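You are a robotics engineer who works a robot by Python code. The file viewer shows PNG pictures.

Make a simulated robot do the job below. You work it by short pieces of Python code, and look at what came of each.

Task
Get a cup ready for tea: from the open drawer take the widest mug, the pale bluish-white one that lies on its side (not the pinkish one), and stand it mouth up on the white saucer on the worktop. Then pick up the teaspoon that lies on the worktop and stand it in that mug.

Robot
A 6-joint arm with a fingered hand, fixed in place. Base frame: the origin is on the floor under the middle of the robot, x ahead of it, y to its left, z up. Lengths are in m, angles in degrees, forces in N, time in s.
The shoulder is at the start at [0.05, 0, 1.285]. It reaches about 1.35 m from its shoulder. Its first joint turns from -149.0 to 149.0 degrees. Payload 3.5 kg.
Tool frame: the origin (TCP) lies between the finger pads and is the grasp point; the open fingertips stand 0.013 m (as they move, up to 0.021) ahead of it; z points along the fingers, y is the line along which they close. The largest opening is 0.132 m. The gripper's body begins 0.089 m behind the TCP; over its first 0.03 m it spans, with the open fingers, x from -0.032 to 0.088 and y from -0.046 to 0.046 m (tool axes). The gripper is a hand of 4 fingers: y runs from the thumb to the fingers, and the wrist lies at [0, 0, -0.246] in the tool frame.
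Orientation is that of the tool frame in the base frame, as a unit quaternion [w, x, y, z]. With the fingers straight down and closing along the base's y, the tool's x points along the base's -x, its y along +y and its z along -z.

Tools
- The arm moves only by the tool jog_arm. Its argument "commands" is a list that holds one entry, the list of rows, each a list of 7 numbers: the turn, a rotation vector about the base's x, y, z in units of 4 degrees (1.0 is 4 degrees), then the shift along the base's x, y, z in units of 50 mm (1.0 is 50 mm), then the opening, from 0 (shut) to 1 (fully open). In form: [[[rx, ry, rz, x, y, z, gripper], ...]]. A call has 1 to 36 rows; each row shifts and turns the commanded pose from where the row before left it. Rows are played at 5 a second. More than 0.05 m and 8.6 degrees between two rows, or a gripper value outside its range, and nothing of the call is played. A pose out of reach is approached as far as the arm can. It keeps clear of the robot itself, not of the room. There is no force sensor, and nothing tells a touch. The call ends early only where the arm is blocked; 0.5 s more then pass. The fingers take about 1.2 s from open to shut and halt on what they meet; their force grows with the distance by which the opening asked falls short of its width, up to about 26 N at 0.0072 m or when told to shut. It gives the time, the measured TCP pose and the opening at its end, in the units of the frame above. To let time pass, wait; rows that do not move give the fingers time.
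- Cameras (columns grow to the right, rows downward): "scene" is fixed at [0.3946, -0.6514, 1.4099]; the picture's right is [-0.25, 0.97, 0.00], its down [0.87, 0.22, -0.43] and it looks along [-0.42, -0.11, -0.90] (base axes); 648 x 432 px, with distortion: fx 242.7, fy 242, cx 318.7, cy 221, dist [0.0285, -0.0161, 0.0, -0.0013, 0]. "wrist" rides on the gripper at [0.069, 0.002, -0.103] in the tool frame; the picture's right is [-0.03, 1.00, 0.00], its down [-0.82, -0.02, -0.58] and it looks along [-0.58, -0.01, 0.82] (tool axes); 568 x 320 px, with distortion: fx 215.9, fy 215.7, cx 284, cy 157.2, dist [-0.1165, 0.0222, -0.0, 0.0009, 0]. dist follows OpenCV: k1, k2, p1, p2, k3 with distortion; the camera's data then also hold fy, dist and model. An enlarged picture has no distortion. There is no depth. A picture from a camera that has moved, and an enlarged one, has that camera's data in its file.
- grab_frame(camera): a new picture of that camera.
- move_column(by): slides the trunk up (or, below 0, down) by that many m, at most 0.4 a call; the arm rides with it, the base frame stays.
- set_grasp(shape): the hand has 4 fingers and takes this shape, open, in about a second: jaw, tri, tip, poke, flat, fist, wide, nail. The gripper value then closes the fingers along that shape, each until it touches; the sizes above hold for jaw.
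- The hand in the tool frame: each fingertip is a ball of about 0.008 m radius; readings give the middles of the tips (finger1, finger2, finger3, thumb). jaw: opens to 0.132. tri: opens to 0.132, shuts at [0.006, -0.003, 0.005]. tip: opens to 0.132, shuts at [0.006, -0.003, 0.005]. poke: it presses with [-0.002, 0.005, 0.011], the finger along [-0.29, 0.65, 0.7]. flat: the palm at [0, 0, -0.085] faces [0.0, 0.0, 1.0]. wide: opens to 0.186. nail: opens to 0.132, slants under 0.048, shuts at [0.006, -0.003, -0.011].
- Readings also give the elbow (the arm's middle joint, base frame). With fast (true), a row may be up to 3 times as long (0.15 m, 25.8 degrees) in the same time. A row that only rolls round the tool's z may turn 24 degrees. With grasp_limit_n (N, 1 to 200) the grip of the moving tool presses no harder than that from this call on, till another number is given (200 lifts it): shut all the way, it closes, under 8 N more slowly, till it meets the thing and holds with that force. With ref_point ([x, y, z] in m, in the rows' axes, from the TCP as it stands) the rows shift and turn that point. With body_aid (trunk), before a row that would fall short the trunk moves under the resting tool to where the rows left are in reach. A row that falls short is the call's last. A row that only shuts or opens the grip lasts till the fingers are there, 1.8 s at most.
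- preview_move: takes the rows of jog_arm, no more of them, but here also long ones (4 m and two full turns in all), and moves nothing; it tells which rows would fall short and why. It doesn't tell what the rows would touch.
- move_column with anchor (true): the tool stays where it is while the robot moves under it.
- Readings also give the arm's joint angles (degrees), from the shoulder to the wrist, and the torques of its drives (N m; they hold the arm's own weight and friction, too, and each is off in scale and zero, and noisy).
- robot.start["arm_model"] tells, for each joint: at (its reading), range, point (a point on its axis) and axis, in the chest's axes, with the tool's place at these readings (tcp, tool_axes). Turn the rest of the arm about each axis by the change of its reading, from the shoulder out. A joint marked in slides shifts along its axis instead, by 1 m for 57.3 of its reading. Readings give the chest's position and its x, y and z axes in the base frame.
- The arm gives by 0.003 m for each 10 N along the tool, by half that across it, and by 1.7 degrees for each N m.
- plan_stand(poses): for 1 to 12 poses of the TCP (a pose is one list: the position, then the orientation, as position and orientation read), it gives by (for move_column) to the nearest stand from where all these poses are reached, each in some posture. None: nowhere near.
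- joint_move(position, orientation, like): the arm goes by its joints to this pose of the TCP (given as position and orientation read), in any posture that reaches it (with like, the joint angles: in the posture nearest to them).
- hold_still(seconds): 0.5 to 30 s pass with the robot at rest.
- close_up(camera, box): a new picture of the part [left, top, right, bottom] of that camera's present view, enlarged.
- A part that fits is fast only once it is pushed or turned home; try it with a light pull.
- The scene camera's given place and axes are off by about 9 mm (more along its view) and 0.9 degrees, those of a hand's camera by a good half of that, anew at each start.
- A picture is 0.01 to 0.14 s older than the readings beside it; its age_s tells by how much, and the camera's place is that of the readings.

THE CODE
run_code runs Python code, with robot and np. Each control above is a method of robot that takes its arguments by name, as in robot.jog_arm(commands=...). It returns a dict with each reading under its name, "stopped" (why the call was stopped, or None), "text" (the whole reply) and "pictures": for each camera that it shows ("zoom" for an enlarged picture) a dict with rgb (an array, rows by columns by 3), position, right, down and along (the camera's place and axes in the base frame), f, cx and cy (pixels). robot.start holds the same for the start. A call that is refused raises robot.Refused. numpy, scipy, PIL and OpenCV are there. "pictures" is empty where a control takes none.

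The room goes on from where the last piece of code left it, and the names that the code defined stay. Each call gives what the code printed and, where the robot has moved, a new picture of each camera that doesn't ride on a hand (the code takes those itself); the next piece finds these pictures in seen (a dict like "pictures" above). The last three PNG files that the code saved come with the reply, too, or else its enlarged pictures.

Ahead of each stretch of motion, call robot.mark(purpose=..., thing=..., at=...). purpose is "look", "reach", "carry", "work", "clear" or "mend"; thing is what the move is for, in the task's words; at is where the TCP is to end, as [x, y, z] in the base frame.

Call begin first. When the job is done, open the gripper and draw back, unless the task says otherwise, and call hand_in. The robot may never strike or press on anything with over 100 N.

Request:
begin()

```text
The code runs in /workdir/runs/start0.
time_s: 0.0
position: [-0.035, -0.6935, 1.0384]
orientation: [0.001, -0.004, 1.0, 0.001]
opening: 0.1319
shape: jaw
fingertips: [[0.0182, 0.0743, 0.0047], [-0.0179, 0.0741, 0.0055], [-0.0177, -0.0738, 0.0052], [0.0173, -0.0733, 0.0054]]
joint angles: [97.0, 0.0, 6.3, 6.2, 0.2, -90.0, 172.5]
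joint torques: [0.01, 0.03, -0.19, -0.15, -0.02, 0.03, -0.02]
elbow: [-0.0213, -0.595, 1.2838]
trunk travel left (down, up): [-0.95, 0.02]
chest position: [0.0014, 0.0002, 1.2846]
chest axes: [[1.0, 0.0, 0.0], [0.0, 1.0, 0.0], [0.0, 0.0, 1.0]]
at 0 s; pictures: scene
```

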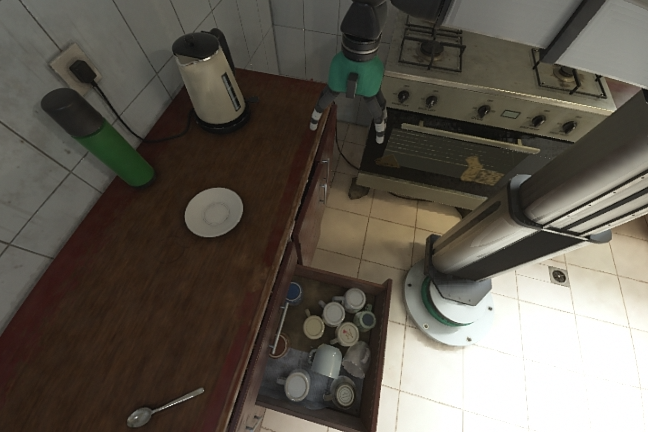

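```python
import json
s=robot.start
for k,v in s.items():
    if k not in('pictures',): print(k,v)
print({k:{a:b for a,b in v.items() if a!='rgb'} for k,v in s['pictures'].items()})
from PIL import Image
z=robot.close_up(camera='scene',box=[250,260,410,432])
print({a:b for a,b in z['pictures']['zoom'].items() if a!='rgb'}, z['pictures']['zoom']['rgb'].shape)
Image.fromarray(z['pictures']['zoom']['rgb']).save('z1.png')
w=robot.grab_frame(camera='wrist')
print({a:b for a,b in w['pictures']['wrist'].items() if a!='rgb'})
Image.fromarray(w['pictures']['wrist']['rgb']).save('w0.png')
```

```text
stopped None
text time_s: 0.0
position: [-0.035, -0.6935, 1.0384]
orientation: [0.001, -0.004, 1.0, 0.001]
opening: 0.1319
shape: jaw
fingertips: [[0.0182, 0.0743, 0.0047], [-0.0179, 0.0741, 0.0055], [-0.0177, -0.0738, 0.0052], [0.0173, -0.0733, 0.0054]]
joint angles: [97.0, 0.0, 6.3, 6.2, 0.2, -90.0, 172.5]
joint torques: [0.01, 0.03, -0.19, -0.15, -0.02, 0.03, -0.02]
elbow: [-0.0213, -0.595, 1.2838]
trunk travel left (down, up): [-0.95, 0.02]
chest position: [0.0014, 0.0002, 1.2846]
chest axes: [[1.0, 0.0, 0.0], [0.0, 1.0, 0.0], [0.0, 0.0, 1.0]]
time_s 0.0
position [-0.035, -0.6935, 1.0384]
orientation [0.001, -0.004, 1.0, 0.001]
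opening 0.1319
shape jaw
fingertips [[0.0182, 0.0743, 0.0047], [-0.0179, 0.0741, 0.0055], [-0.0177, -0.0738, 0.0052], [0.0173, -0.0733, 0.0054]]
joint angles [97.0, 0.0, 6.3, 6.2, 0.2, -90.0, 172.5]
joint torques [0.01, 0.03, -0.19, -0.15, -0.02, 0.03, -0.02]
elbow [-0.0213, -0.595, 1.2838]
trunk travel left (down, up) [-0.95, 0.02]
chest position [0.0014, 0.0002, 1.2846]
chest axes [[1.0, 0.0, 0.0], [0.0, 1.0, 0.0], [0.0, 0.0, 1.0]]
arm_model {'at': [97.02, 0.0, 6.28, 6.22, 0.17, -90.0, 172.46], 'range': [[-147.0, 147.0], [0.0, 0.0], [0.0, 18.0], [0.0, 18.0], [-164.0, 164.0], [-115.0, 115.0], [-172.0, 172.0]], 'point': [[0.05, 0.0, -0.11], [0.05, 0.0, 0.0], [-0.0074, -0.4661, 0.0], [-0.0232, -0.5938, 0.0], [-0.0232, -0.5938, 0.0], [-0.0354, -0.693, 0.0], [-0.0352, -0.693, -0.065]], 'axis': [[0.0, 0.0, -1.0], [0.0, 0.0, 0.0], [-0.1223, -0.9925, 0.0], [-0.1223, -0.9925, 0.0], [-0.1223, -0.9925, 0.0], [-0.9925, 0.1223, -0.0029], [0.0029, -0.0003, -1.0]], 'slides': [False, False, True, True, False, False, False], 'tcp': [-0.0347, -0.6931, -0.2463], 'tool_axes': [[-1.0, -0.009, -0.0029], [-0.009, 1.0, -0.0004], [0.0029, -0.0003, -1.0]]}
{'scene': {'position': array([ 0.3946, -0.6514,  1.4099]), 'right': array([-0.249 ,  0.9685,  0.    ]), 'down': array([ 0.8745,  0.2248, -0.4297]), 'along': array([-0.4162, -0.107 , -0.903 ]), 'f': 242.7, 'cx': 318.7, 'cy': 221.0, 'fy': 242.0, 'dist': array([ 0.0285, -0.0161,  0.    , -0.0013,  0.    ]), 'model': 'radial', 'age_s': 0.039}, 'wrist': {'position': array([-0.1051, -0.6918,  1.1392]), 'right': array([ 1.460e-02,  9.999e-01, -7.000e-04]), 'down': array([ 0.8147, -0.0115,  0.5798]), 'along': array([ 0.5797, -0.0091, -0.8147]), 'f': 215.9, 'cx': 284.0, 'cy': 157.2, 'fy': 215.7, 'dist': array([-0.1165,  0.0222, -0.    ,  0.0009,  0.    ]),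 'model': 'radial', 'age_s': 0.038}}
{'position': array([ 0.3946, -0.6514,  1.4099]), 'right': array([-0.249 ,  0.9685,  0.    ]), 'down': array([ 0.8745,  0.2248, -0.4297]), 'along': array([-0.4162, -0.107 , -0.903 ]), 'f': 622.1, 'cx': 294.9, 'cy': -100.0, 'age_s': 0.039} (436, 648, 3)
{'position': array([-0.1051, -0.6918,  1.1392]), 'right': array([ 1.460e-02,  9.999e-01, -7.000e-04]), 'down': array([ 0.8147, -0.0115,  0.5798]), 'along': array([ 0.5797, -0.0091, -0.8147]), 'f': 215.9, 'cx': 284.0, 'cy': 157.2, 'fy': 215.7, 'dist': array([-0.1165,  0.0222, -0.    ,  0.0009,  0.    ]), 'model': 'radial', 'age_s': 0.038}
at 0 s; pictures: z1.png, w0.png
```

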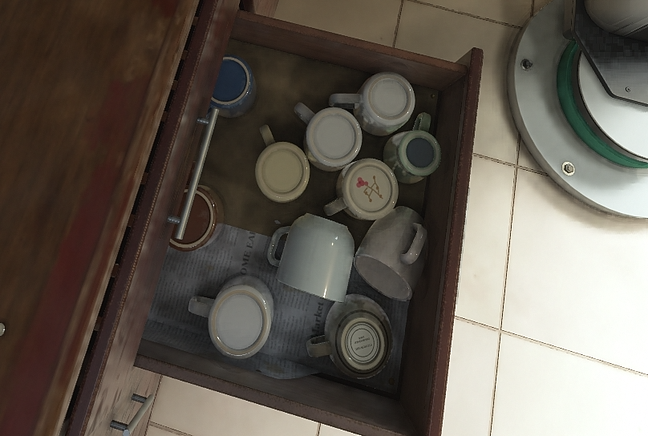

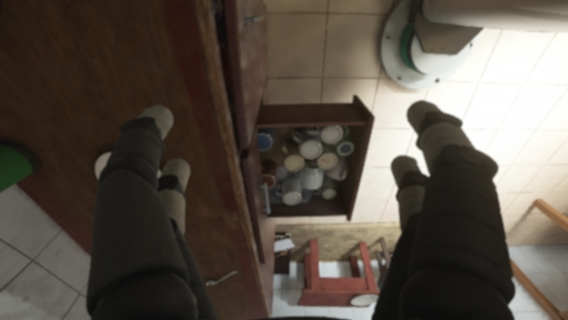

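```python
def zoom(cam,box,name):
    z=robot.close_up(camera=cam,box=box)['pictures']['zoom']
    Image.fromarray(z['rgb']).save(name)
    print(name,z['rgb'].shape,z['f'],z['cx'],z['cy'])
    return z
zS_mug=zoom('scene',[285,325,393,397],'a.png')
zS_sau=zoom('scene',[160,176,268,248],'b.png')
zS_sp=zoom('scene',[112,360,220,432],'c.png')
```

```text
a.png (436, 648, 3) 1464.6 201.7 -622.0
b.png (436, 648, 3) 1469.3 951.7 272.3
c.png (436, 648, 3) 1465.7 1233.8 -829.9
at 0 s; pictures: a.png, b.png, c.png
```

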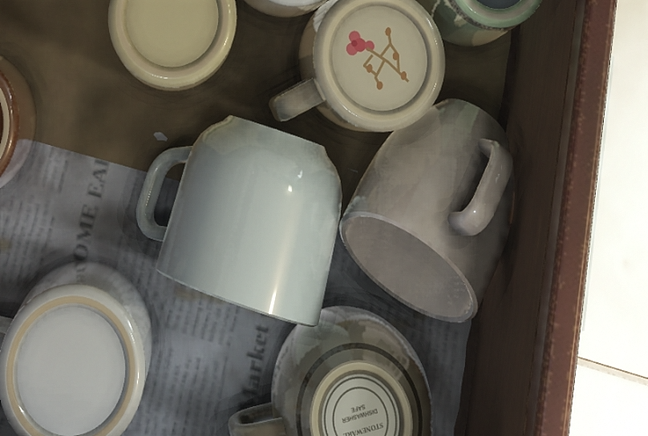

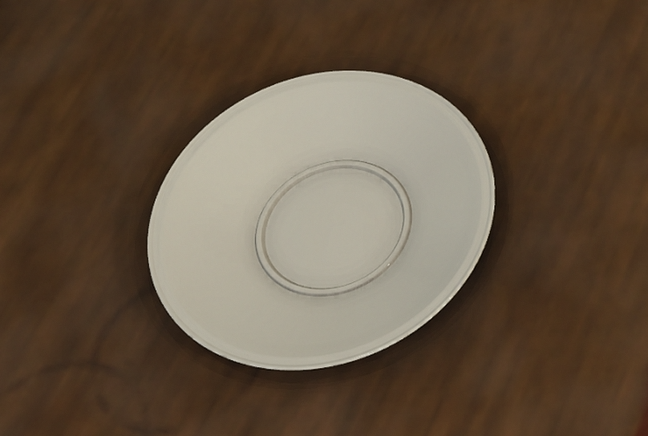

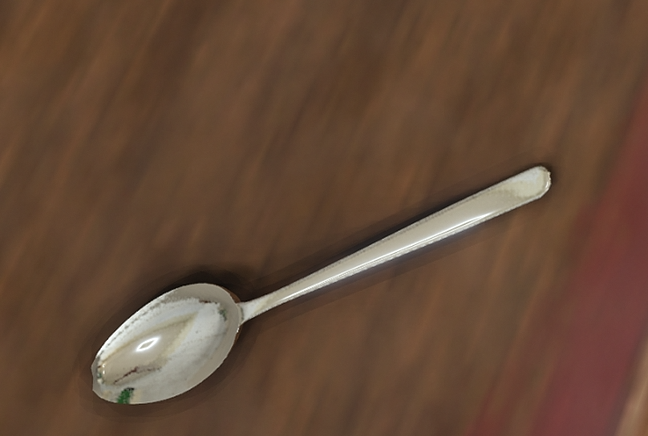

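```python
zW_dr=zoom('wrist',[230,90,400,230],'a.png')
zW_mug=zoom('wrist',[265,150,360,204],'b.png')
zW_sp=zoom('wrist',[170,250,280,312],'c.png')
```

```text
a.png (319, 568, 3) 469.3 211.8 152.9
b.png (319, 568, 3) 1251.0 114.8 42.3
c.png (319, 568, 3) 908.5 557.3 -399.6
at 0 s; pictures: a.png, b.png, c.png
```

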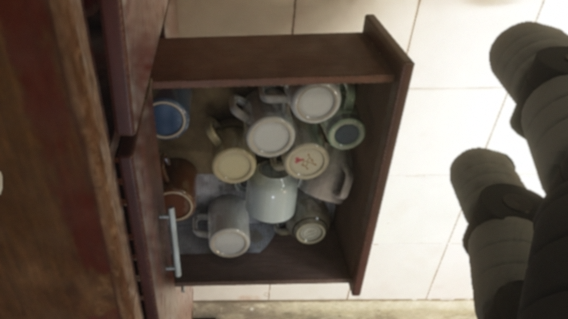

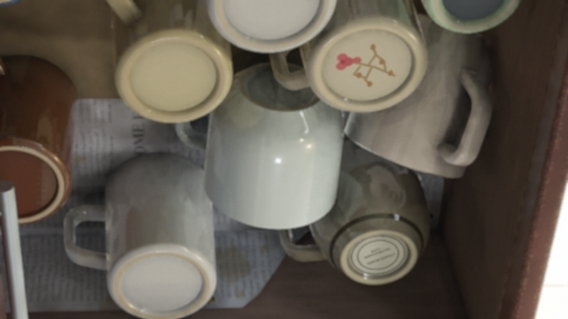

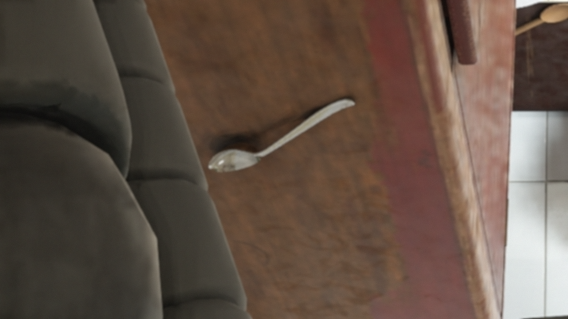

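```python
import cv2
from scipy.spatial.transform import Rotation as Rot
np.set_printoptions(precision=4,suppress=True,linewidth=150)
def ray(c,u,v):
    fy=c.get('fy',c['f'])
    if 'dist' in c and c['dist'] is not None:
        K=np.array([[c['f'],0,c['cx']],[0,fy,c['cy']],[0,0,1.]])
        x,y=cv2.undistortPointsIter(np.array([[[u,v]]],float),K,np.array(c['dist'],float),None,None,(3,100,1e-9))[0,0]
    else:
        x=(u-c['cx'])/c['f'];y=(v-c['cy'])/fy
    d=np.array(c['right'])*x+np.array(c['down'])*y+np.array(c['along'])
    return np.array(c['position']),d/np.linalg.norm(d)
def onz(c,u,v,z):
    o,d=ray(c,u,v);return o+d*(z-o[2])/d[2]
def tri(*obs):
    A=np.zeros((3,3));b=np.zeros(3);R=[]
    for c,u,v in obs:
        o,d=ray(c,u,v);M=np.eye(3)-np.outer(d,d);A+=M;b+=M@o;R.append((o,M))
    p=np.linalg.solve(A,b)
    return p,[round(float(np.linalg.norm(M@(p-o))),4) for o,M in R]
def proj(c,P):
    P=np.atleast_2d(P)-np.array(c['position'])
    x=P@np.array(c['right']);y=P@np.array(c['down']);z=P@np.array(c['along'])
    x=x/z;y=y/z
    if 'dist' in c and c['dist'] is not None:
        k1,k2,p1,p2,k3=c['dist'];r2=x*x+y*y;g=1+k1*r2+k2*r2*r2+k3*r2**3
        x,y=x*g+2*p1*x*y+p2*(r2+2*x*x),y*g+p1*(r2+2*y*y)+2*p2*x*y
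    return np.stack([x*c['f']+c['cx'],y*c.get('fy',c['f'])+c['cy']],1)
S0=s['pictures']['scene'];W0=s['pictures']['wrist']
zS_dr=z['pictures']['zoom']
print('flower',tri((zS_mug,356,43),(zW_mug,345,62)))
print('stoneware',tri((zS_mug,367,412),(zW_mug,379,256)))
print('cream',tri((zS_dr,283,170),(zW_mug,173,76)))
print('white near',tri((zS_dr,241,320),(zW_mug,162,284)))
print('white mid',tri((zS_dr,333,136),(zW_dr,271,136)))
print('white far',tri((zS_dr,388,95),(zW_dr,316,103)))
print('green',tri((zS_dr,420,152),(zW_dr,347,133)))
print('blue',tri((zS_dr,228,80),(zW_dr,169,119)))
print('drawer front top corner far',tri((zS_dr,483,49),(zW_dr,412,63)))
print('drawer side end',tri((zS_dr,466,70),(zW_dr,392,78)))
print('handle end',tri((zS_dr,178,240),(zW_dr,178,277)))
print('handle end2',tri((zS_dr,215,109),(zW_dr,172,210)))
print('spoon handle end',tri((zS_sp,549,178),(zW_sp,355,102)))
print('spoon neck',tri((zS_sp,243,311),(zW_sp,259,155)))
print('spoon tip',tri((zS_sp,94,385),(zW_sp,209,166)))
print('pink handle',tri((zS_mug,457,222),(zW_mug,446,153)))
print('news corner',tri((zS_mug,108,162),(zW_mug,140,102)))
```

```text
flower (array([ 0.3563, -0.5645,  0.5156]), [0.0079, 0.0079])
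stoneware (array([ 0.5215, -0.5254,  0.5184]), [0.0071, 0.0071])
cream (array([ 0.3678, -0.6686,  0.5126]), [0.0059, 0.0059])
white near (array([ 0.5391, -0.6746,  0.5262]), [0.0058, 0.0058])
white mid (array([ 0.3096, -0.6118,  0.513 ]), [0.008, 0.008])
white far (array([ 0.2408, -0.5513,  0.5299]), [0.0083, 0.0083])
green (array([ 0.3001, -0.4951,  0.5212]), [0.0088, 0.0088])
blue (array([ 0.2754, -0.7717,  0.5132]), [0.0072, 0.0072])
drawer front top corner far (array([ 0.1578, -0.4446,  0.5751]), [0.008, 0.008])
drawer side end (array([ 0.1871, -0.4592,  0.5587]), [0.0081, 0.0081])
handle end (array([ 0.4656, -0.7562,  0.6646]), [0.004, 0.004])
handle end2 (array([ 0.33  , -0.7578,  0.6622]), [0.0048, 0.0048])
spoon handle end (array([ 0.5408, -0.8446,  0.8288]), [0.003, 0.003])
spoon neck (array([ 0.594 , -0.9188,  0.8398]), [0.0026, 0.0026])
spoon tip (array([ 0.6248, -0.9609,  0.8329]), [0.0007, 0.0007])
pink handle (array([ 0.4272, -0.4945,  0.52  ]), [0.009, 0.009])
news corner (array([ 0.4528, -0.6879,  0.4305]), [0.0056, 0.0056])
at 0 s; pictures: none, as the robot has not moved
```

```python
zS_hand=zoom('scene',[270,20,450,150],'a.png')
zS_tips=zoom('scene',[296,90,404,162],'b.png')
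def pose(r): 
    q=r['orientation'];return np.array(r['position']),Rot.from_quat([q[1],q[2],q[3],q[0]])
p0,R0=pose(s)
tips=p0+R0.apply(np.array(s['fingertips']))
print(tips,proj(zS_tips,tips),proj(W0,tips))
print(robot.preview_move(commands=[[[0,0,0,0,0,-6,1]]])['text'])
print(robot.preview_move(commands=[[[0,0,0,0,0,-1,1]]])['text'])
print(robot.preview_move(commands=[[[0,0,45,9,2,0,1]]])['text'])
im=Image.fromarray(S0['rgb']).resize((1296,864),Image.LANCZOS);im.save('c.png')
```

```text
a.png (436, 648, 3) 823.2 184.8 676.1
b.png (436, 648, 3) 1459.8 136.3 787.8
[[-0.0538 -0.6193  1.0338]
 [-0.0177 -0.6192  1.0331]
 [-0.0167 -0.7671  1.0331]
 [-0.0517 -0.7669  1.0328]] [[534.7587 164.2806]
 [520.4674 238.2531]
 [109.3075 164.1573]
 [134.249   98.7666]] [[415.4505 121.1443]
 [397.2561 170.7573]
 [172.4693 174.3248]
 [154.7493 127.0781]]
would fall short: row 1 (row 1: joint 6 at its end (1 is at the shoulder); short by 0.299 m and 0.0 degrees; the last pose is in reach with the trunk moved by -0.3 m; with body_aid the robot looks for a place from which the rows are in reach)
fingertips at the last pose, as now bent (base frame): [[-0.053, -0.619, 0.733], [-0.017, -0.619, 0.733], [-0.016, -0.767, 0.733], [-0.052, -0.767, 0.733]]
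would fall short: row 1 (row 1: joint 6 at its end (1 is at the shoulder); short by 0.049 m and 0.0 degrees; the last pose is in reach with the trunk moved by -0.05 m; with body_aid the robot looks for a place from which the rows are in reach)
fingertips at the last pose, as now bent (base frame): [[-0.053, -0.619, 0.983], [-0.017, -0.619, 0.983], [-0.016, -0.767, 0.983], [-0.052, -0.767, 0.983]]
would fall short: row 1 (row 1: the arm can't take that pose from this posture; short by 0.117 m and 46.0 degrees; another posture of the arm reaches the last pose; with body_aid the robot looks for a place from which the rows are in reach)
fingertips at the last pose, as now bent (base frame): [[0.434, -0.667, 1.033], [0.398, -0.667, 1.033], [0.397, -0.519, 1.033], [0.433, -0.519, 1.033]]
at 0 s; pictures: scene, a.png, b.png, c.png
```

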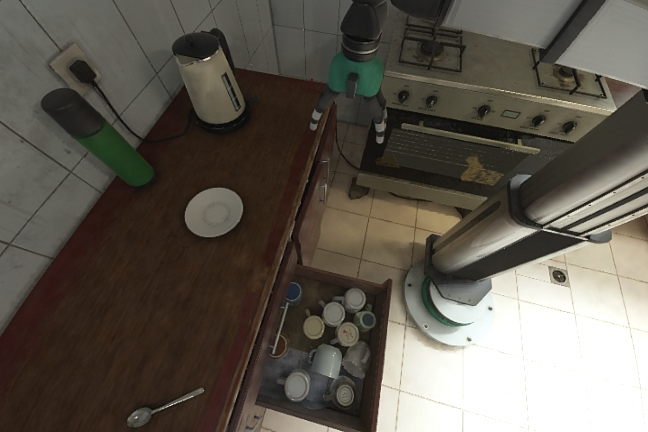

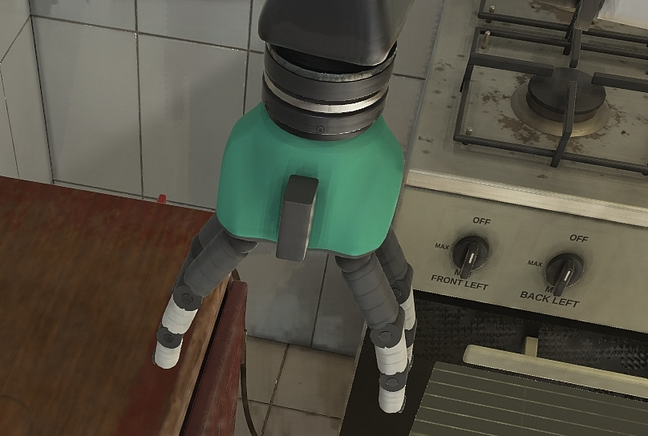

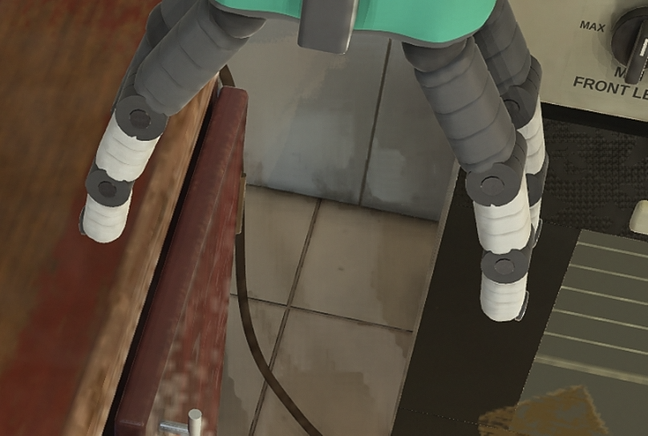

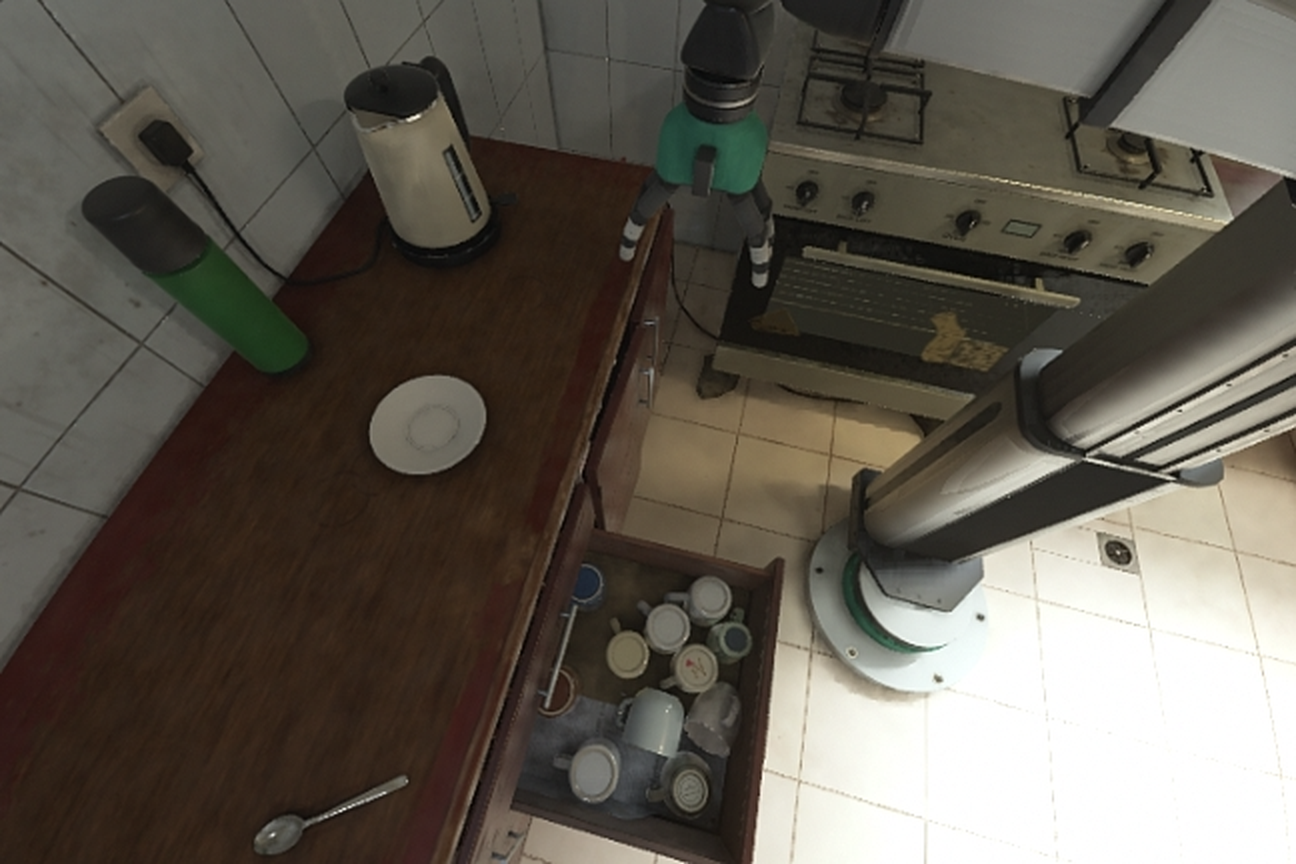

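```python
def pv(rows):
    try: print(robot.preview_move(commands=[rows])['text'].split('\n')[0])
    except robot.Refused as e: print('REF',e)
pv([[0,0,10,0,0,0,1]])
pv([[0,0,-10,0,0,0,1]])
pv([[0,0,10,0,0,0,1],[0,0,0,0,0,-0.2,1]])
pv([[0,0,10,0,0,0,1],[0,0,0,0,0,-0.5,1]])
pv([[0,0,10,0,0,0,1],[0,0,0,0,0,-1,1]])
pv([[0,0,10,0,0,0,1],[0,0,0,0,0,-4,1]])
pv([[0,0,22,4.5,1,0,1],[0,0,22,4.5,1,0,1]])
pv([[0,0,22,4.5,1,0,1],[0,0,22,4.5,1,0,1],[0,5,0,0,0,0,1]])
print(robot.plan_stand(poses=[[0.45,-0.6,0.48,0,1,0,0]]))
```

```text
every row is in reach
would fall short: row 1 (row 1: joint 6 at its end (1 is at the shoulder); short by 0.001 m and 40.0 degrees; another posture of the arm reaches the last pose; with body_aid the robot looks for a place from which the rows are in reach)
would fall short: row 2 (row 2: the arm can't take that pose from this posture; short by 0.01 m and 0.0 degrees; no clear posture reaches the last pose from here; with body_aid the robot looks for a place from which the rows are in reach)
would fall short: row 2 (row 2: the arm can't take that pose from this posture; short by 0.026 m and 0.0 degrees; no clear posture reaches the last pose from here; with body_aid the robot looks for a place from which the rows are in reach)
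would fall short: row 2 (row 2: the arm can't take that pose from this posture; short by 0.051 m and 0.0 degrees; the last pose is in reach with the trunk moved by -0.05 m; with body_aid the robot looks for a place from which the rows are in reach)
would fall short: row 2 (row 2: the arm can't take that pose from this posture; short by 0.201 m and 0.0 degrees; the last pose is in reach with the trunk moved by -0.2 m; with body_aid the robot looks for a place from which the rows are in reach)
every row is in reach
would fall short: row 3 (row 3: the arm can't take that pose from this posture; short by 0.001 m and 13.0 degrees; no clear posture reaches the last pose from here; it does with the tool turned by [-1.0, -15.0, 0.0] degrees about the base axes; with body_aid the robot looks for a place from which the rows are in reach)
{'stopped': None, 'text': 'by: None', 'by': None, 'pictures': {}}
at 0 s; pictures: scene
```

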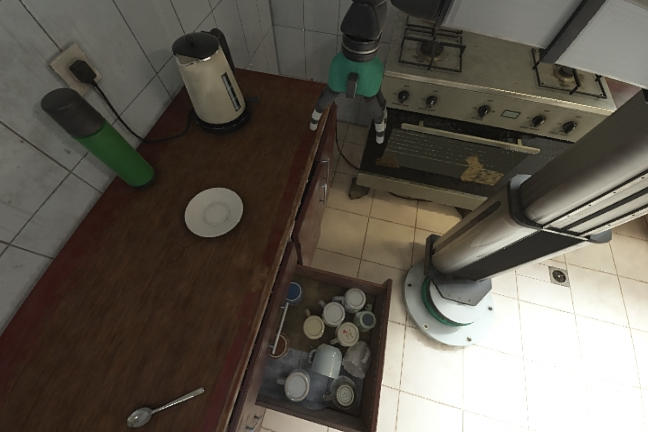

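```python
zW_tipL=zoom('wrist',[90,90,260,200],'a.png')
zW_tipR=zoom('wrist',[330,90,500,200],'b.png')
zW_floor=zoom('wrist',[240,0,440,112],'c.png')
print(proj(zW_tipL,tips),proj(zW_tipR,tips))
```

```text
a.png (319, 568, 3) 561.4 597.4 195.3
b.png (319, 568, 3) 553.1 -88.5 195.2
c.png (319, 568, 3) 521.7 128.6 429.5
[[955.2808  96.982 ]
 [901.3866 231.741 ]
 [297.2961 241.3981]
 [244.9984 113.1478]] [[ 264.0897   98.3356]
 [ 210.9923  231.1022]
 [-384.167   240.6165]
 [-435.6915  114.2624]]
at 0 s; pictures: a.png, b.png, c.png
```

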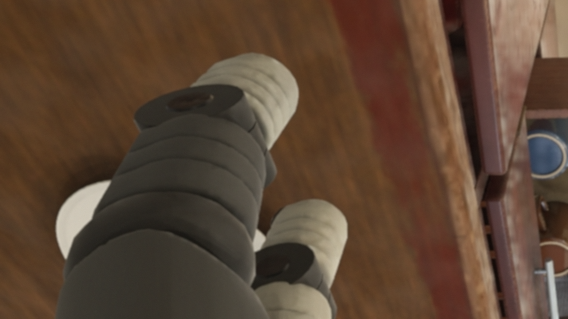

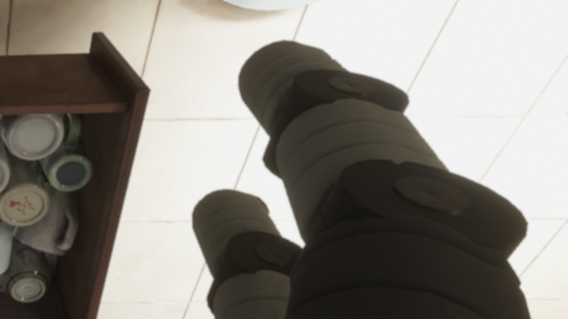

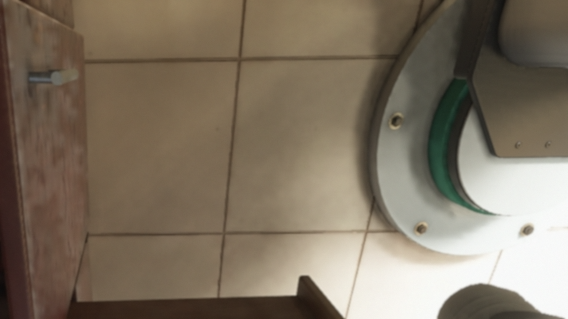

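```python
zS_floor=zoom('scene',[290,170,500,310],'a.png')
zS_base=zoom('scene',[380,240,560,360],'b.png')
zS_edge=zoom('scene',[170,70,380,210],'c.png')
```

```text
a.png (436, 648, 3) 754.0 89.0 159.3
b.png (436, 648, 3) 878.2 -220.6 -66.6
c.png (436, 648, 3) 754.7 457.5 468.5
at 0 s; pictures: a.png, b.png, c.png
```

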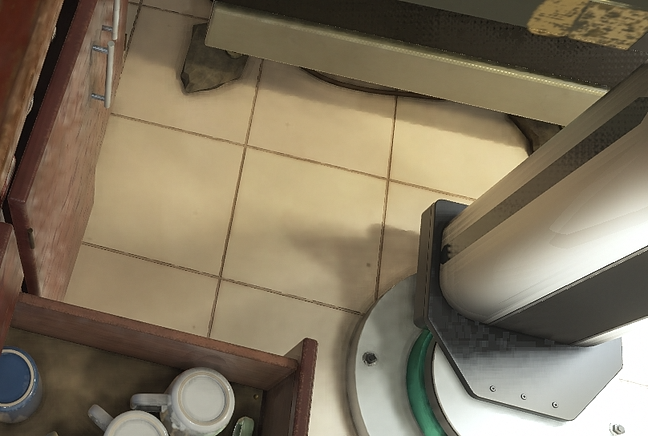

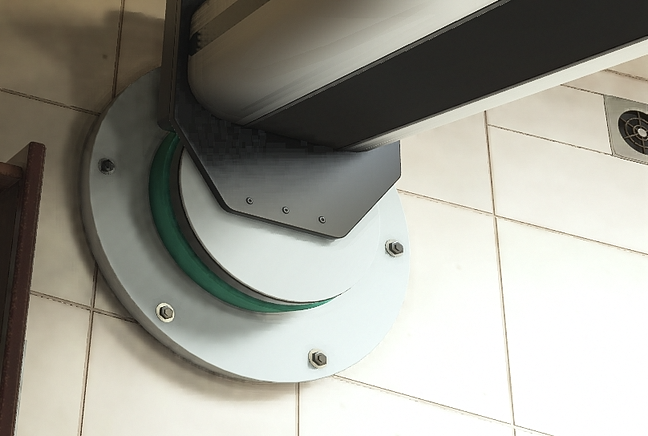

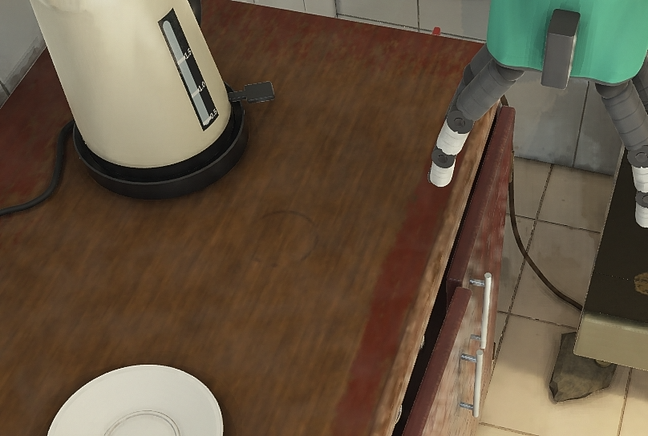

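```python
from scipy.optimize import least_squares
def isS(c): return np.linalg.norm(np.array(c['position'])-S0['position'])<1e-3
def corr(c,x):
    d=dict(c);B=np.array([c['right'],c['down'],c['along']]).T
    e=x[:6] if isS(c) else x[6:12]
    d['position']=np.array(c['position'])+B@e[:3]
    B2=B@Rot.from_rotvec(e[3:]).as_matrix()
    d['right'],d['down'],d['along']=B2.T
    return d
PTS={
'flower':[(zS_mug,356,43),(zW_mug,345,62)],
'stone':[(zS_mug,367,412),(zW_mug,379,256)],
'cream':[(zS_dr,283,170),(zW_mug,173,76)],
'wnear':[(zS_dr,241,320),(zW_mug,162,284)],
'wmid':[(zS_dr,333,136),(zW_dr,271,136)],
'wfar':[(zS_dr,388,95),(zW_dr,316,103)],
'green':[(zS_dr,420,152),(zW_dr,347,133)],
'dcorner':[(zS_dr,483,49),(zW_dr,412,63)],
'sp_end':[(zS_sp,549,178),(zW_sp,355,102)],
'sp_neck':[(zS_sp,243,311),(zW_sp,259,155)],
'sp_tip':[(zS_sp,94,385),(zW_sp,209,166)],
't1':[(zS_floor,246,145),(zW_floor,239,59)],
't2':[(zS_floor,220,277),(zW_floor,224,233)],
't3':[(zS_base,92,309),(zW_floor,366,231)],
'b1':[(zS_base,106,166),(zW_floor,396,121)],
'b2':[(zS_base,166,312),(zW_floor,422,228)],
'b3':[(zS_base,319,358),(zW_floor,528,230)],
}
ZFIX={'t1':0,'t2':0,'t3':0}
KNOWN=[(zS_tips,503,299,tips[1],3),(zS_tips,104,221,tips[2],3),
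 (zW_tipL,258,92,tips[3],8),(zW_tipL,315,230,tips[2],8),(zW_tipR,279,80,tips[0],8),(zW_tipR,224,221,tips[1],8)]
def sig(c): return max(0.7,c['f']/(240 if isS(c) else 216)*0.3)
def BA(verbose=True):
    global X,P3
    names=list(PTS)
    P0=np.array([tri(*PTS[n])[0] for n in names])
    def res(v):
        x=v[:12];P=v[12:].reshape(-1,3);r=[]
        r+=list(x[:3]/0.009)+list(x[3:6]/np.radians(.9))+list(x[6:9]/0.005)+list(x[9:12]/np.radians(.5))
        cache={}
        def cc(c):
            if id(c) not in cache: cache[id(c)]=corr(c,x)
            return cache[id(c)]
        for n,p in zip(names,P):
            for c,u,w in PTS[n]: r+=list((proj(cc(c),p)[0]-[u,w])/sig(c))
            if n in ZFIX: r.append((p[2]-ZFIX[n])/0.002)
        for c,u,w,p,sg in KNOWN: r+=list((proj(cc(c),p)[0]-[u,w])/sg)
        return np.array(r)
    o=least_squares(res,np.r_[np.zeros(12),P0.ravel()],x_scale=0.01,loss='soft_l1')
    X=o.x[:12];P3=dict(zip(names,o.x[12:].reshape(-1,3)))
    cov=np.linalg.inv(o.jac.T@o.jac);sd=np.sqrt(np.diag(cov))
    print('cost',o.cost,'scene',X[:3],np.degrees(X[3:6]),'wrist',X[6:9],np.degrees(X[9:12]))
    if verbose:
        for i,n in enumerate(names): print(n,P3[n],sd[12+3*i:15+3*i],[np.round(proj(corr(c,X),P3[n])[0]-[u,w],1).tolist() for c,u,w in PTS[n]])
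        for c,u,w,p,sg in KNOWN: print(np.round(proj(corr(c,X),p)[0]-[u,w],1),end=' ')
BA()
C=lambda c:corr(c,X)
```

```text
cost 365.54028356069665 scene [ 0.0035 -0.0215 -0.0339] [-1.3248 -0.2227 -0.8657] wrist [-0.0018  0.0041 -0.0008] [ 0.5221 -0.3052  0.2161]
flower [ 0.369  -0.5573  0.4927] [0.0172 0.0073 0.0233] [[-1.0, -0.1], [1.0, -0.1]]
stone [ 0.547  -0.5108  0.4873] [0.0239 0.011  0.0252] [[-2.4, -0.1], [9.4, -0.1]]
cream [ 0.3822 -0.6667  0.4872] [0.0185 0.0052 0.025 ] [[-0.6, -0.1], [1.5, -0.1]]
wnear [ 0.5682 -0.671   0.4916] [0.0263 0.0065 0.0271] [[-0.9, -0.1], [5.2, -0.2]]
wmid [ 0.3196 -0.6076  0.4917] [0.0157 0.0058 0.0233] [[0.6, 0.1], [-0.6, 0.0]]
wfar [ 0.2463 -0.5452  0.5146] [0.0128 0.0067 0.0208] [[0.6, 0.0], [-0.4, 0.0]]
green [ 0.3088 -0.4856  0.5029] [0.0147 0.0088 0.0214] [[-0.3, 0.0], [0.2, -0.0]]
dcorner [ 0.1591 -0.437   0.5684] [0.0095 0.0087 0.0165] [[-0.8, 0.1], [0.5, -0.0]]
sp_end [ 0.567  -0.8566  0.8121] [0.026  0.0079 0.0159] [[1.5, 0.6], [-2.8, 0.1]]
sp_neck [ 0.6283 -0.9392  0.8204] [0.0302 0.0117 0.0169] [[1.4, 0.7], [-5.9, 0.1]]
sp_tip [ 0.6633 -0.9825  0.8126] [0.0326 0.0139 0.0179] [[-0.9, -0.5], [1.5, -0.1]]
t1 [-0.1083 -0.4993  0.0008] [0.0139 0.0079 0.0022] [[-20.7, 110.0], [0.4, -0.5]]
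t2 [ 0.1847 -0.5011  0.0011] [0.0221 0.0084 0.0025] [[-26.2, 125.9], [0.5, -3.6]]
t3 [ 0.2237 -0.1949 -0.0012] [0.0313 0.0113 0.0026] [[0.1, -10.8], [0.2, 14.1]]
b1 [-0.0002 -0.1673 -0.0647] [0.0152 0.0219 0.0437] [[6.5, -0.2], [-0.8, 0.0]]
b2 [ 0.2052 -0.0584 -0.0574] [0.0179 0.0246 0.0423] [[2.6, -0.3], [-0.9, 0.0]]
b3 [ 0.2107  0.1675 -0.0442] [0.0179 0.0295 0.0379] [[1.6, -0.4], [-0.7, 0.0]]
[-0.1 -0.7] [11.5 -1.4] [2.1 9.4] [-5.   0.8] [-5.9  3.1] [-3.7 -2.6]
at 0 s; pictures: none, as the robot has not moved
```

```python
PTS['t1']=[(zS_floor,220,277),(zW_floor,239,59)]
del PTS['t2']
BA()
```

```text
cost 13.38862798008368 scene [ 0.001  -0.0125 -0.0109] [ 0.3309  0.371  -0.5057] wrist [-0.003   0.0035 -0.0005] [ 0.0279 -0.1763 -0.0376]
flower [ 0.3437 -0.5663  0.5367] [0.0048 0.004  0.0044] [[0.5, 0.0], [-0.5, 0.0]]
stone [ 0.5081 -0.5264  0.535 ] [0.0056 0.0049 0.0053] [[-1.5, -0.1], [2.3, -0.1]]
cream [ 0.3549 -0.6685  0.5338] [0.0048 0.0039 0.0047] [[-0.3, -0.0], [0.7, -0.1]]
wnear [ 0.5258 -0.6738  0.5422] [0.0056 0.0046 0.0056] [[-0.4, -0.1], [1.4, -0.1]]
wmid [ 0.2972 -0.6131  0.5358] [0.0046 0.0039 0.0043] [[0.8, 0.1], [-0.8, 0.0]]
wfar [ 0.2295 -0.5541  0.5543] [0.0043 0.0037 0.0039] [[0.5, 0.0], [-0.4, 0.0]]
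green [ 0.2882 -0.4986  0.5436] [0.0047 0.004  0.0041] [[0.3, -0.0], [-0.3, 0.0]]
dcorner [ 0.1485 -0.4508  0.5999] [0.004  0.0036 0.0034] [[-1.1, 0.1], [0.6, -0.0]]
sp_end [ 0.5319 -0.8445  0.8358] [0.0052 0.0038 0.005 ] [[1.0, 0.4], [-1.2, 0.1]]
sp_neck [ 0.5861 -0.919   0.8459] [0.0058 0.0043 0.0055] [[1.0, 0.5], [-1.7, 0.1]]
sp_tip [ 0.6166 -0.9576  0.84  ] [0.0061 0.0047 0.0059] [[-1.2, -0.7], [6.6, -0.2]]
t1 [-0.0992 -0.5019  0.0003] [0.0078 0.0067 0.002 ] [[-0.4, 0.4], [0.1, -0.2]]
t3 [ 0.202  -0.2025 -0.0002] [0.0086 0.0078 0.002 ] [[-0.1, -0.2], [0.1, 0.1]]
b1 [-0.003  -0.2167  0.047 ] [0.008  0.0075 0.0069] [[0.4, -0.1], [-0.2, 0.0]]
b2 [ 0.1848 -0.1126  0.0476] [0.0084 0.008  0.0066] [[0.4, -0.1], [-0.2, 0.0]]
b3 [0.1911 0.1002 0.0508] [0.0091 0.0089 0.0071] [[-0.0, 0.0], [0.0, -0.0]]
[ 0.3 -0.6] [-1.1 -0.6] [4.8 5.4] [-2.6 -2.7] [0.3 2.4] [ 0.1 -3.5]
at 0 s; pictures: none, as the robot has not moved
```

```python
from PIL import ImageDraw
def up(c,box,k=3,name='a.png',grid=True):
    im=Image.fromarray(c['rgb']).crop(box);im=im.resize((im.width*k,im.height*k),Image.BICUBIC)
    a=np.array(im).astype(float);a=255*(a/255)**0.75;im=Image.fromarray(a.astype('uint8'))
    d=ImageDraw.Draw(im)
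    if grid:
        for u in range((box[0]+19)//20*20,box[2],20): d.line([((u-box[0]+.5)*k,0),((u-box[0]+.5)*k,6)],fill='yellow');d.text(((u-box[0])*k+3,6),str(u),fill='yellow')
        for v in range((box[1]+19)//20*20,box[3],20): d.line([(0,(v-box[1]+.5)*k),(6,(v-box[1]+.5)*k)],fill='yellow');d.text((8,(v-box[1])*k-3),str(v),fill='yellow')
    im.save(name);return im
up(zS_mug,(110,80,530,380),3,'a.png');up(zW_mug,(150,30,500,260),3,'b.png')
```

```text
at 0 s; pictures: a.png, b.png
```

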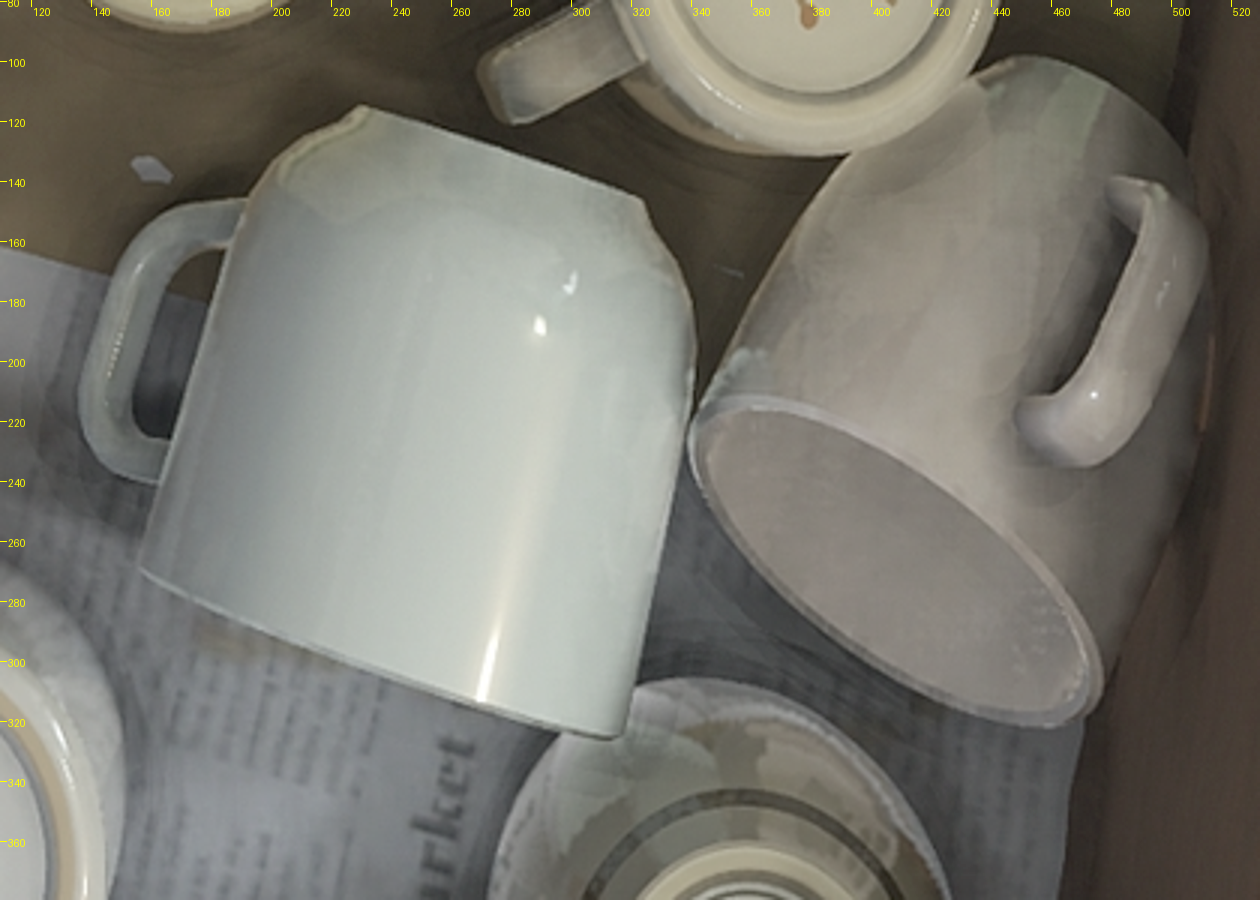

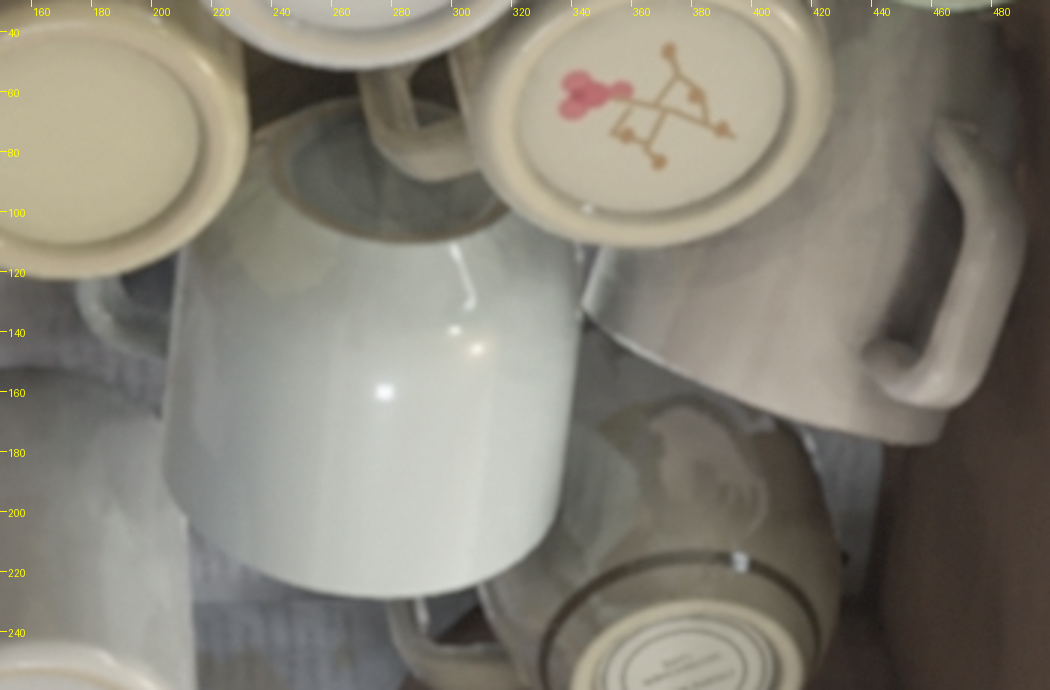

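```python
def P_(box,k,pts): return [(box[0]+u/k-.5+.5/k*1,box[1]+v/k-.5+.5/k*1) for u,v in pts]
bS=(110,80);bW=(150,30)
def axis(az,el): return np.array([np.cos(el)*np.cos(az),np.cos(el)*np.sin(az),np.sin(el)])
def circ(c,a,r,n=360):
    u=np.cross(a,[0,0,1.]) if abs(a[2])<.9 else np.cross(a,[1.,0,0]);u/=np.linalg.norm(u);v=np.cross(a,u);t=np.linspace(0,2*np.pi,n)
    return c+r*(np.outer(np.cos(t),u)+np.outer(np.sin(t),v))
def dcurve(pts2,q):
    A=pts2[:-1];B=pts2[1:];d=B-A;t=np.clip(((q-A)*d).sum(1)/((d*d).sum(1)+1e-12),0,1)
    return np.min(np.linalg.norm(A+d*t[:,None]-q,axis=1))
def dline(c,uv,p,a):
    o,d=ray(c,*uv);n=np.cross(d,a);n/=np.linalg.norm(n);return abs((p-o)@n)
MUG={'rim':[(zS_mug,P_(bS,3,[(139,568),(200,612),(330,661),(480,707),(560,731),(622,736)])),(zW_mug,P_(bW,3,[(168,500),(230,560),(310,589),(390,598),(480,582),(545,535)]))],
 'foot':[(zS_mug,P_(bS,3,[(360,106),(500,146),(642,200)])),(zW_mug,P_(bW,3,[(272,165),(310,215),(400,244),(480,230),(330,103)]))],
 'side':[(zS_mug,P_(bS,3,[(143,550),(175,440),(215,300),(630,705),(655,580),(685,440)])),(zW_mug,P_(bW,3,[(164,440),(173,330),(180,260),(562,480),(573,390),(580,320)]))]}
def fitmug(v0):
    def res(v):
        c=v[:3];a=axis(v[3],v[4]);r,h,rf=v[5:8];out=[]
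        for key,cc,rr in(('rim',c,r),('foot',c-a*h,rf)):
            for cam,pts in MUG[key]:
                K=C(cam);q=proj(K,circ(cc,a,rr));dist=np.linalg.norm(cc-K['position'])
                out+=[dcurve(q,np.array(p))*dist/K['f'] for p in pts]
        for cam,pts in MUG['side']:
            out+=[dline(C(cam),p,c,a)-r for p in pts]
        return np.array(out)*1000
    o=least_squares(res,v0,x_scale=0.01);print('rim centre',o.x[:3],'az,el',np.degrees(o.x[3:5]),'r,h,rf',o.x[5:],'rms mm',np.sqrt(np.mean(o.fun**2)));return o.x
M=fitmug([0.47,-0.61,0.5,0,0,0.046,0.09,0.027])
print('handle outer top corner',tri((C(zS_mug),*P_(bS,3,[(105,430)])[0]),(C(zW_mug),*P_(bW,3,[(97,320)])[0])))
print('pink rim left',tri((C(zS_mug),*P_(bS,3,[(690,440)])[0]),(C(zW_mug),*P_(bW,3,[(583,305)])[0])))
print('news',tri((C(zS_mug),108,162),(C(zW_mug),140,102)))
for nm,uv in dict(stone_rim_top=(680,678),stone_rim_left=(490,860)).items(): print(nm,onz(C(zS_mug),*P_(bS,3,[uv])[0],0.452))
for uv in [(690,440),(715,520),(780,590),(900,680),(1090,700)]: print('pink',[onz(C(zS_mug),*P_(bS,3,[uv])[0],z_) for z_ in(0.46,0.5)])
for uv in [(136,362),(196,372),(300,392),(400,404),(466,70),(445,210),(240,30)]: print('drawer',onz(C(zS_dr),*uv,0.58))
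for uv in [(333,227),(148,245),(494,190),(350,70),(290,369)]: print('saucer',onz(C(zS_sau),*uv,0.845))
```

```text
rim centre [ 0.4815 -0.5992  0.4927] az,el [-1.8961  1.9318] r,h,rf [0.0453 0.0845 0.0273] rms mm 0.5402385231083263
handle outer top corner (array([ 0.4624, -0.6578,  0.4618]), [0.0011, 0.0011])
pink rim left (array([ 0.4342, -0.5519,  0.4922]), [0.0001, 0.0001])
news (array([ 0.4387, -0.6871,  0.4524]), [0.0012, 0.0012])
stone_rim_top [ 0.4747 -0.5409  0.452 ]
stone_rim_left [ 0.5117 -0.5689  0.452 ]
pink [array([ 0.4358, -0.5483,  0.46  ]), array([ 0.4338, -0.5526,  0.5   ])]
pink [array([ 0.4474, -0.5409,  0.46  ]), array([ 0.445 , -0.5455,  0.5   ])]
pink [array([ 0.4554, -0.5266,  0.46  ]), array([ 0.4526, -0.5318,  0.5   ])]
pink [array([ 0.4639, -0.5019,  0.46  ]), array([ 0.4607, -0.5082,  0.5   ])]
pink [array([ 0.458, -0.467,  0.46 ]), array([ 0.4551, -0.4746,  0.5   ])]
drawer [ 0.5865 -0.7736  0.58  ]
drawer [ 0.5783 -0.7065  0.58  ]
drawer [ 0.5666 -0.591   0.58  ]
drawer [ 0.5494 -0.4833  0.58  ]
drawer [ 0.176 -0.463  0.58 ]
drawer [ 0.3495 -0.4647  0.58  ]
drawer [ 0.2017 -0.7703  0.58  ]
saucer [ 0.1648 -0.9883  0.845 ]
saucer [ 0.194  -1.0627  0.845 ]
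saucer [ 0.129  -0.9269  0.845 ]
saucer [ 0.0867 -1.0163  0.845 ]
saucer [ 0.2318 -0.9767  0.845 ]
at 0 s; pictures: none, as the robot has not moved
```

```python
from scipy.spatial.transform import Slerp
L=0.2463
state=s
def cur(): return pose(state)
def wrist_of(p,R): return p-L*R.apply([0,0,1])
def Rtool(xdir,zdir):
    z=np.array(zdir,float);z/=np.linalg.norm(z);x=np.array(xdir,float);x-=z*(x@z);x/=np.linalg.norm(x)
    return Rot.from_matrix(np.array([x,np.cross(z,x),z]).T)
def Rdown(azx): return Rtool([np.cos(np.radians(azx)),np.sin(np.radians(azx)),0],[0,0,-1])
def ik(p,R):
    w=wrist_of(p,R);az=np.arctan2(w[1],w[0]-0.0514);rad=np.hypot(w[1],w[0]-0.0514)
    er=np.array([np.cos(az),np.sin(az),0]);et=np.array([-np.sin(az),np.cos(az),0]);ez=np.array([0,0,1.])
    z=R.apply([0,0,1]);x=R.apply([1,0,0])
    pitch=-np.arccos(np.clip(z@er,-1,1));roll=np.arctan2(z@et,-z@ez)
    t2=Rot.from_rotvec(er*roll).apply(et)
    j6=np.arctan2(np.cross(t2,x)@z,t2@x)
    return np.round([-np.degrees(az),rad,np.degrees(roll),np.degrees(pitch),np.degrees(j6),w[2]],3)
def ease(n,k=0.25):
    t=(np.arange(n)+.5)/n;v=np.minimum(1,np.minimum(t,1-t)/k+0.15);return np.cumsum(v)/v.sum()
def rows_from(poses,grips,p,R):
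    rows=[]
    for (q,Q),g in zip(poses,grips):
        rows.append([float(a) for a in list(np.degrees((Q*R.inv()).as_rotvec())/4)+list((q-p)/0.05)+[g]]);p,R=q,Q
    return rows
def plan(xy,R1,g0,g1=None,n=None,rv=None,step=0.04,ang=7.5):
    # TCP goes to xy in a straight line seen from above; the wrist keeps its height
    p,R=cur();wz=wrist_of(p,R)[2]
    if g1 is None:g1=g0
    if rv is None: rv=(R1*R.inv()).as_rotvec()
    f=rv if callable(rv) else (lambda t:Rot.from_rotvec(rv*t)*R)
    for n_ in ([n] if n else range(2,37)):
        ts=ease(n_);ps=[]
        for t in ts:
            Q=f(t);q=np.r_[p[:2]+(np.array(xy[:2])-p[:2])*t,wz+L*Q.apply([0,0,1])[2]];ps.append((q,Q))
        rows=rows_from(ps,[g0+(g1-g0)*t for t in ts],p,R);A=np.array(rows)
        if np.linalg.norm(A[:,:3],axis=1).max()*4<=ang and np.linalg.norm(A[:,3:6],axis=1).max()*.05<=step: break
    return rows,ps
def show(r):
    global state
    state=r;p,R=pose(r)
    print('t',r['time_s'],'stopped',r['stopped'],'p',p,'x',R.apply([1,0,0]),'z',R.apply([0,0,1]),'open',r['opening'],'\n  j',r['joint angles'],'tq',r['joint torques'],'chest z',r['chest position'][2])
def jog(rows,**k):
    r=robot.jog_arm(commands=[rows],**k);show(r);return r
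def col(by):
    r=robot.move_column(by=float(by));show(r);return r
def grab(cam,name=None,k=2):
    c=robot.grab_frame(camera=cam)['pictures'][cam]
    if name: Image.fromarray(c['rgb']).resize((c['rgb'].shape[1]*k,c['rgb'].shape[0]*k),Image.BICUBIC).save(name)
    return c
print(ik(p0,R0))
robot.mark(purpose='reach',thing='pale bluish-white mug',at=[0.47,-0.615,0.92])
col(-0.12)
W1=grab('wrist','a.png');zW1_mug=zoom('wrist',[265,170,375,232],'b.png')
rows,ps=plan([0.47,-0.615],None,1.0,rv=np.array([0,0,np.radians(177.5)]),ang=8.3)
print(len(rows),ik(*ps[-1]));pv(rows)
```

```text
[ 97.137   0.699   0.099 -90.128 172.405   1.285]
t 1.7 stopped None p [-0.035  -0.6916  0.9175] x [-1.    -0.008 -0.002] z [ 0.002  0.002 -1.   ] open 0.1319 
  j [97.0, 0.0, 6.3, 6.2, 0.2, -90.0, 172.4] tq [0.16, 0.02, -0.11, -0.05, 0.0, 0.01, -0.02] chest z 1.1637
b.png (319, 568, 3) 1066.0 99.1 -63.6
27 [ 55.706   0.744  -0.16  -89.976  36.336   1.164]
would fall short: row 16 (row 16: the arm can't take that pose from this posture; short by 0.012 m and 4.0 degrees; another posture of the arm reaches the last pose; with body_aid the robot looks for a place from which the rows are in reach)
at 2 s; pictures: scene, a.png, b.png
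```

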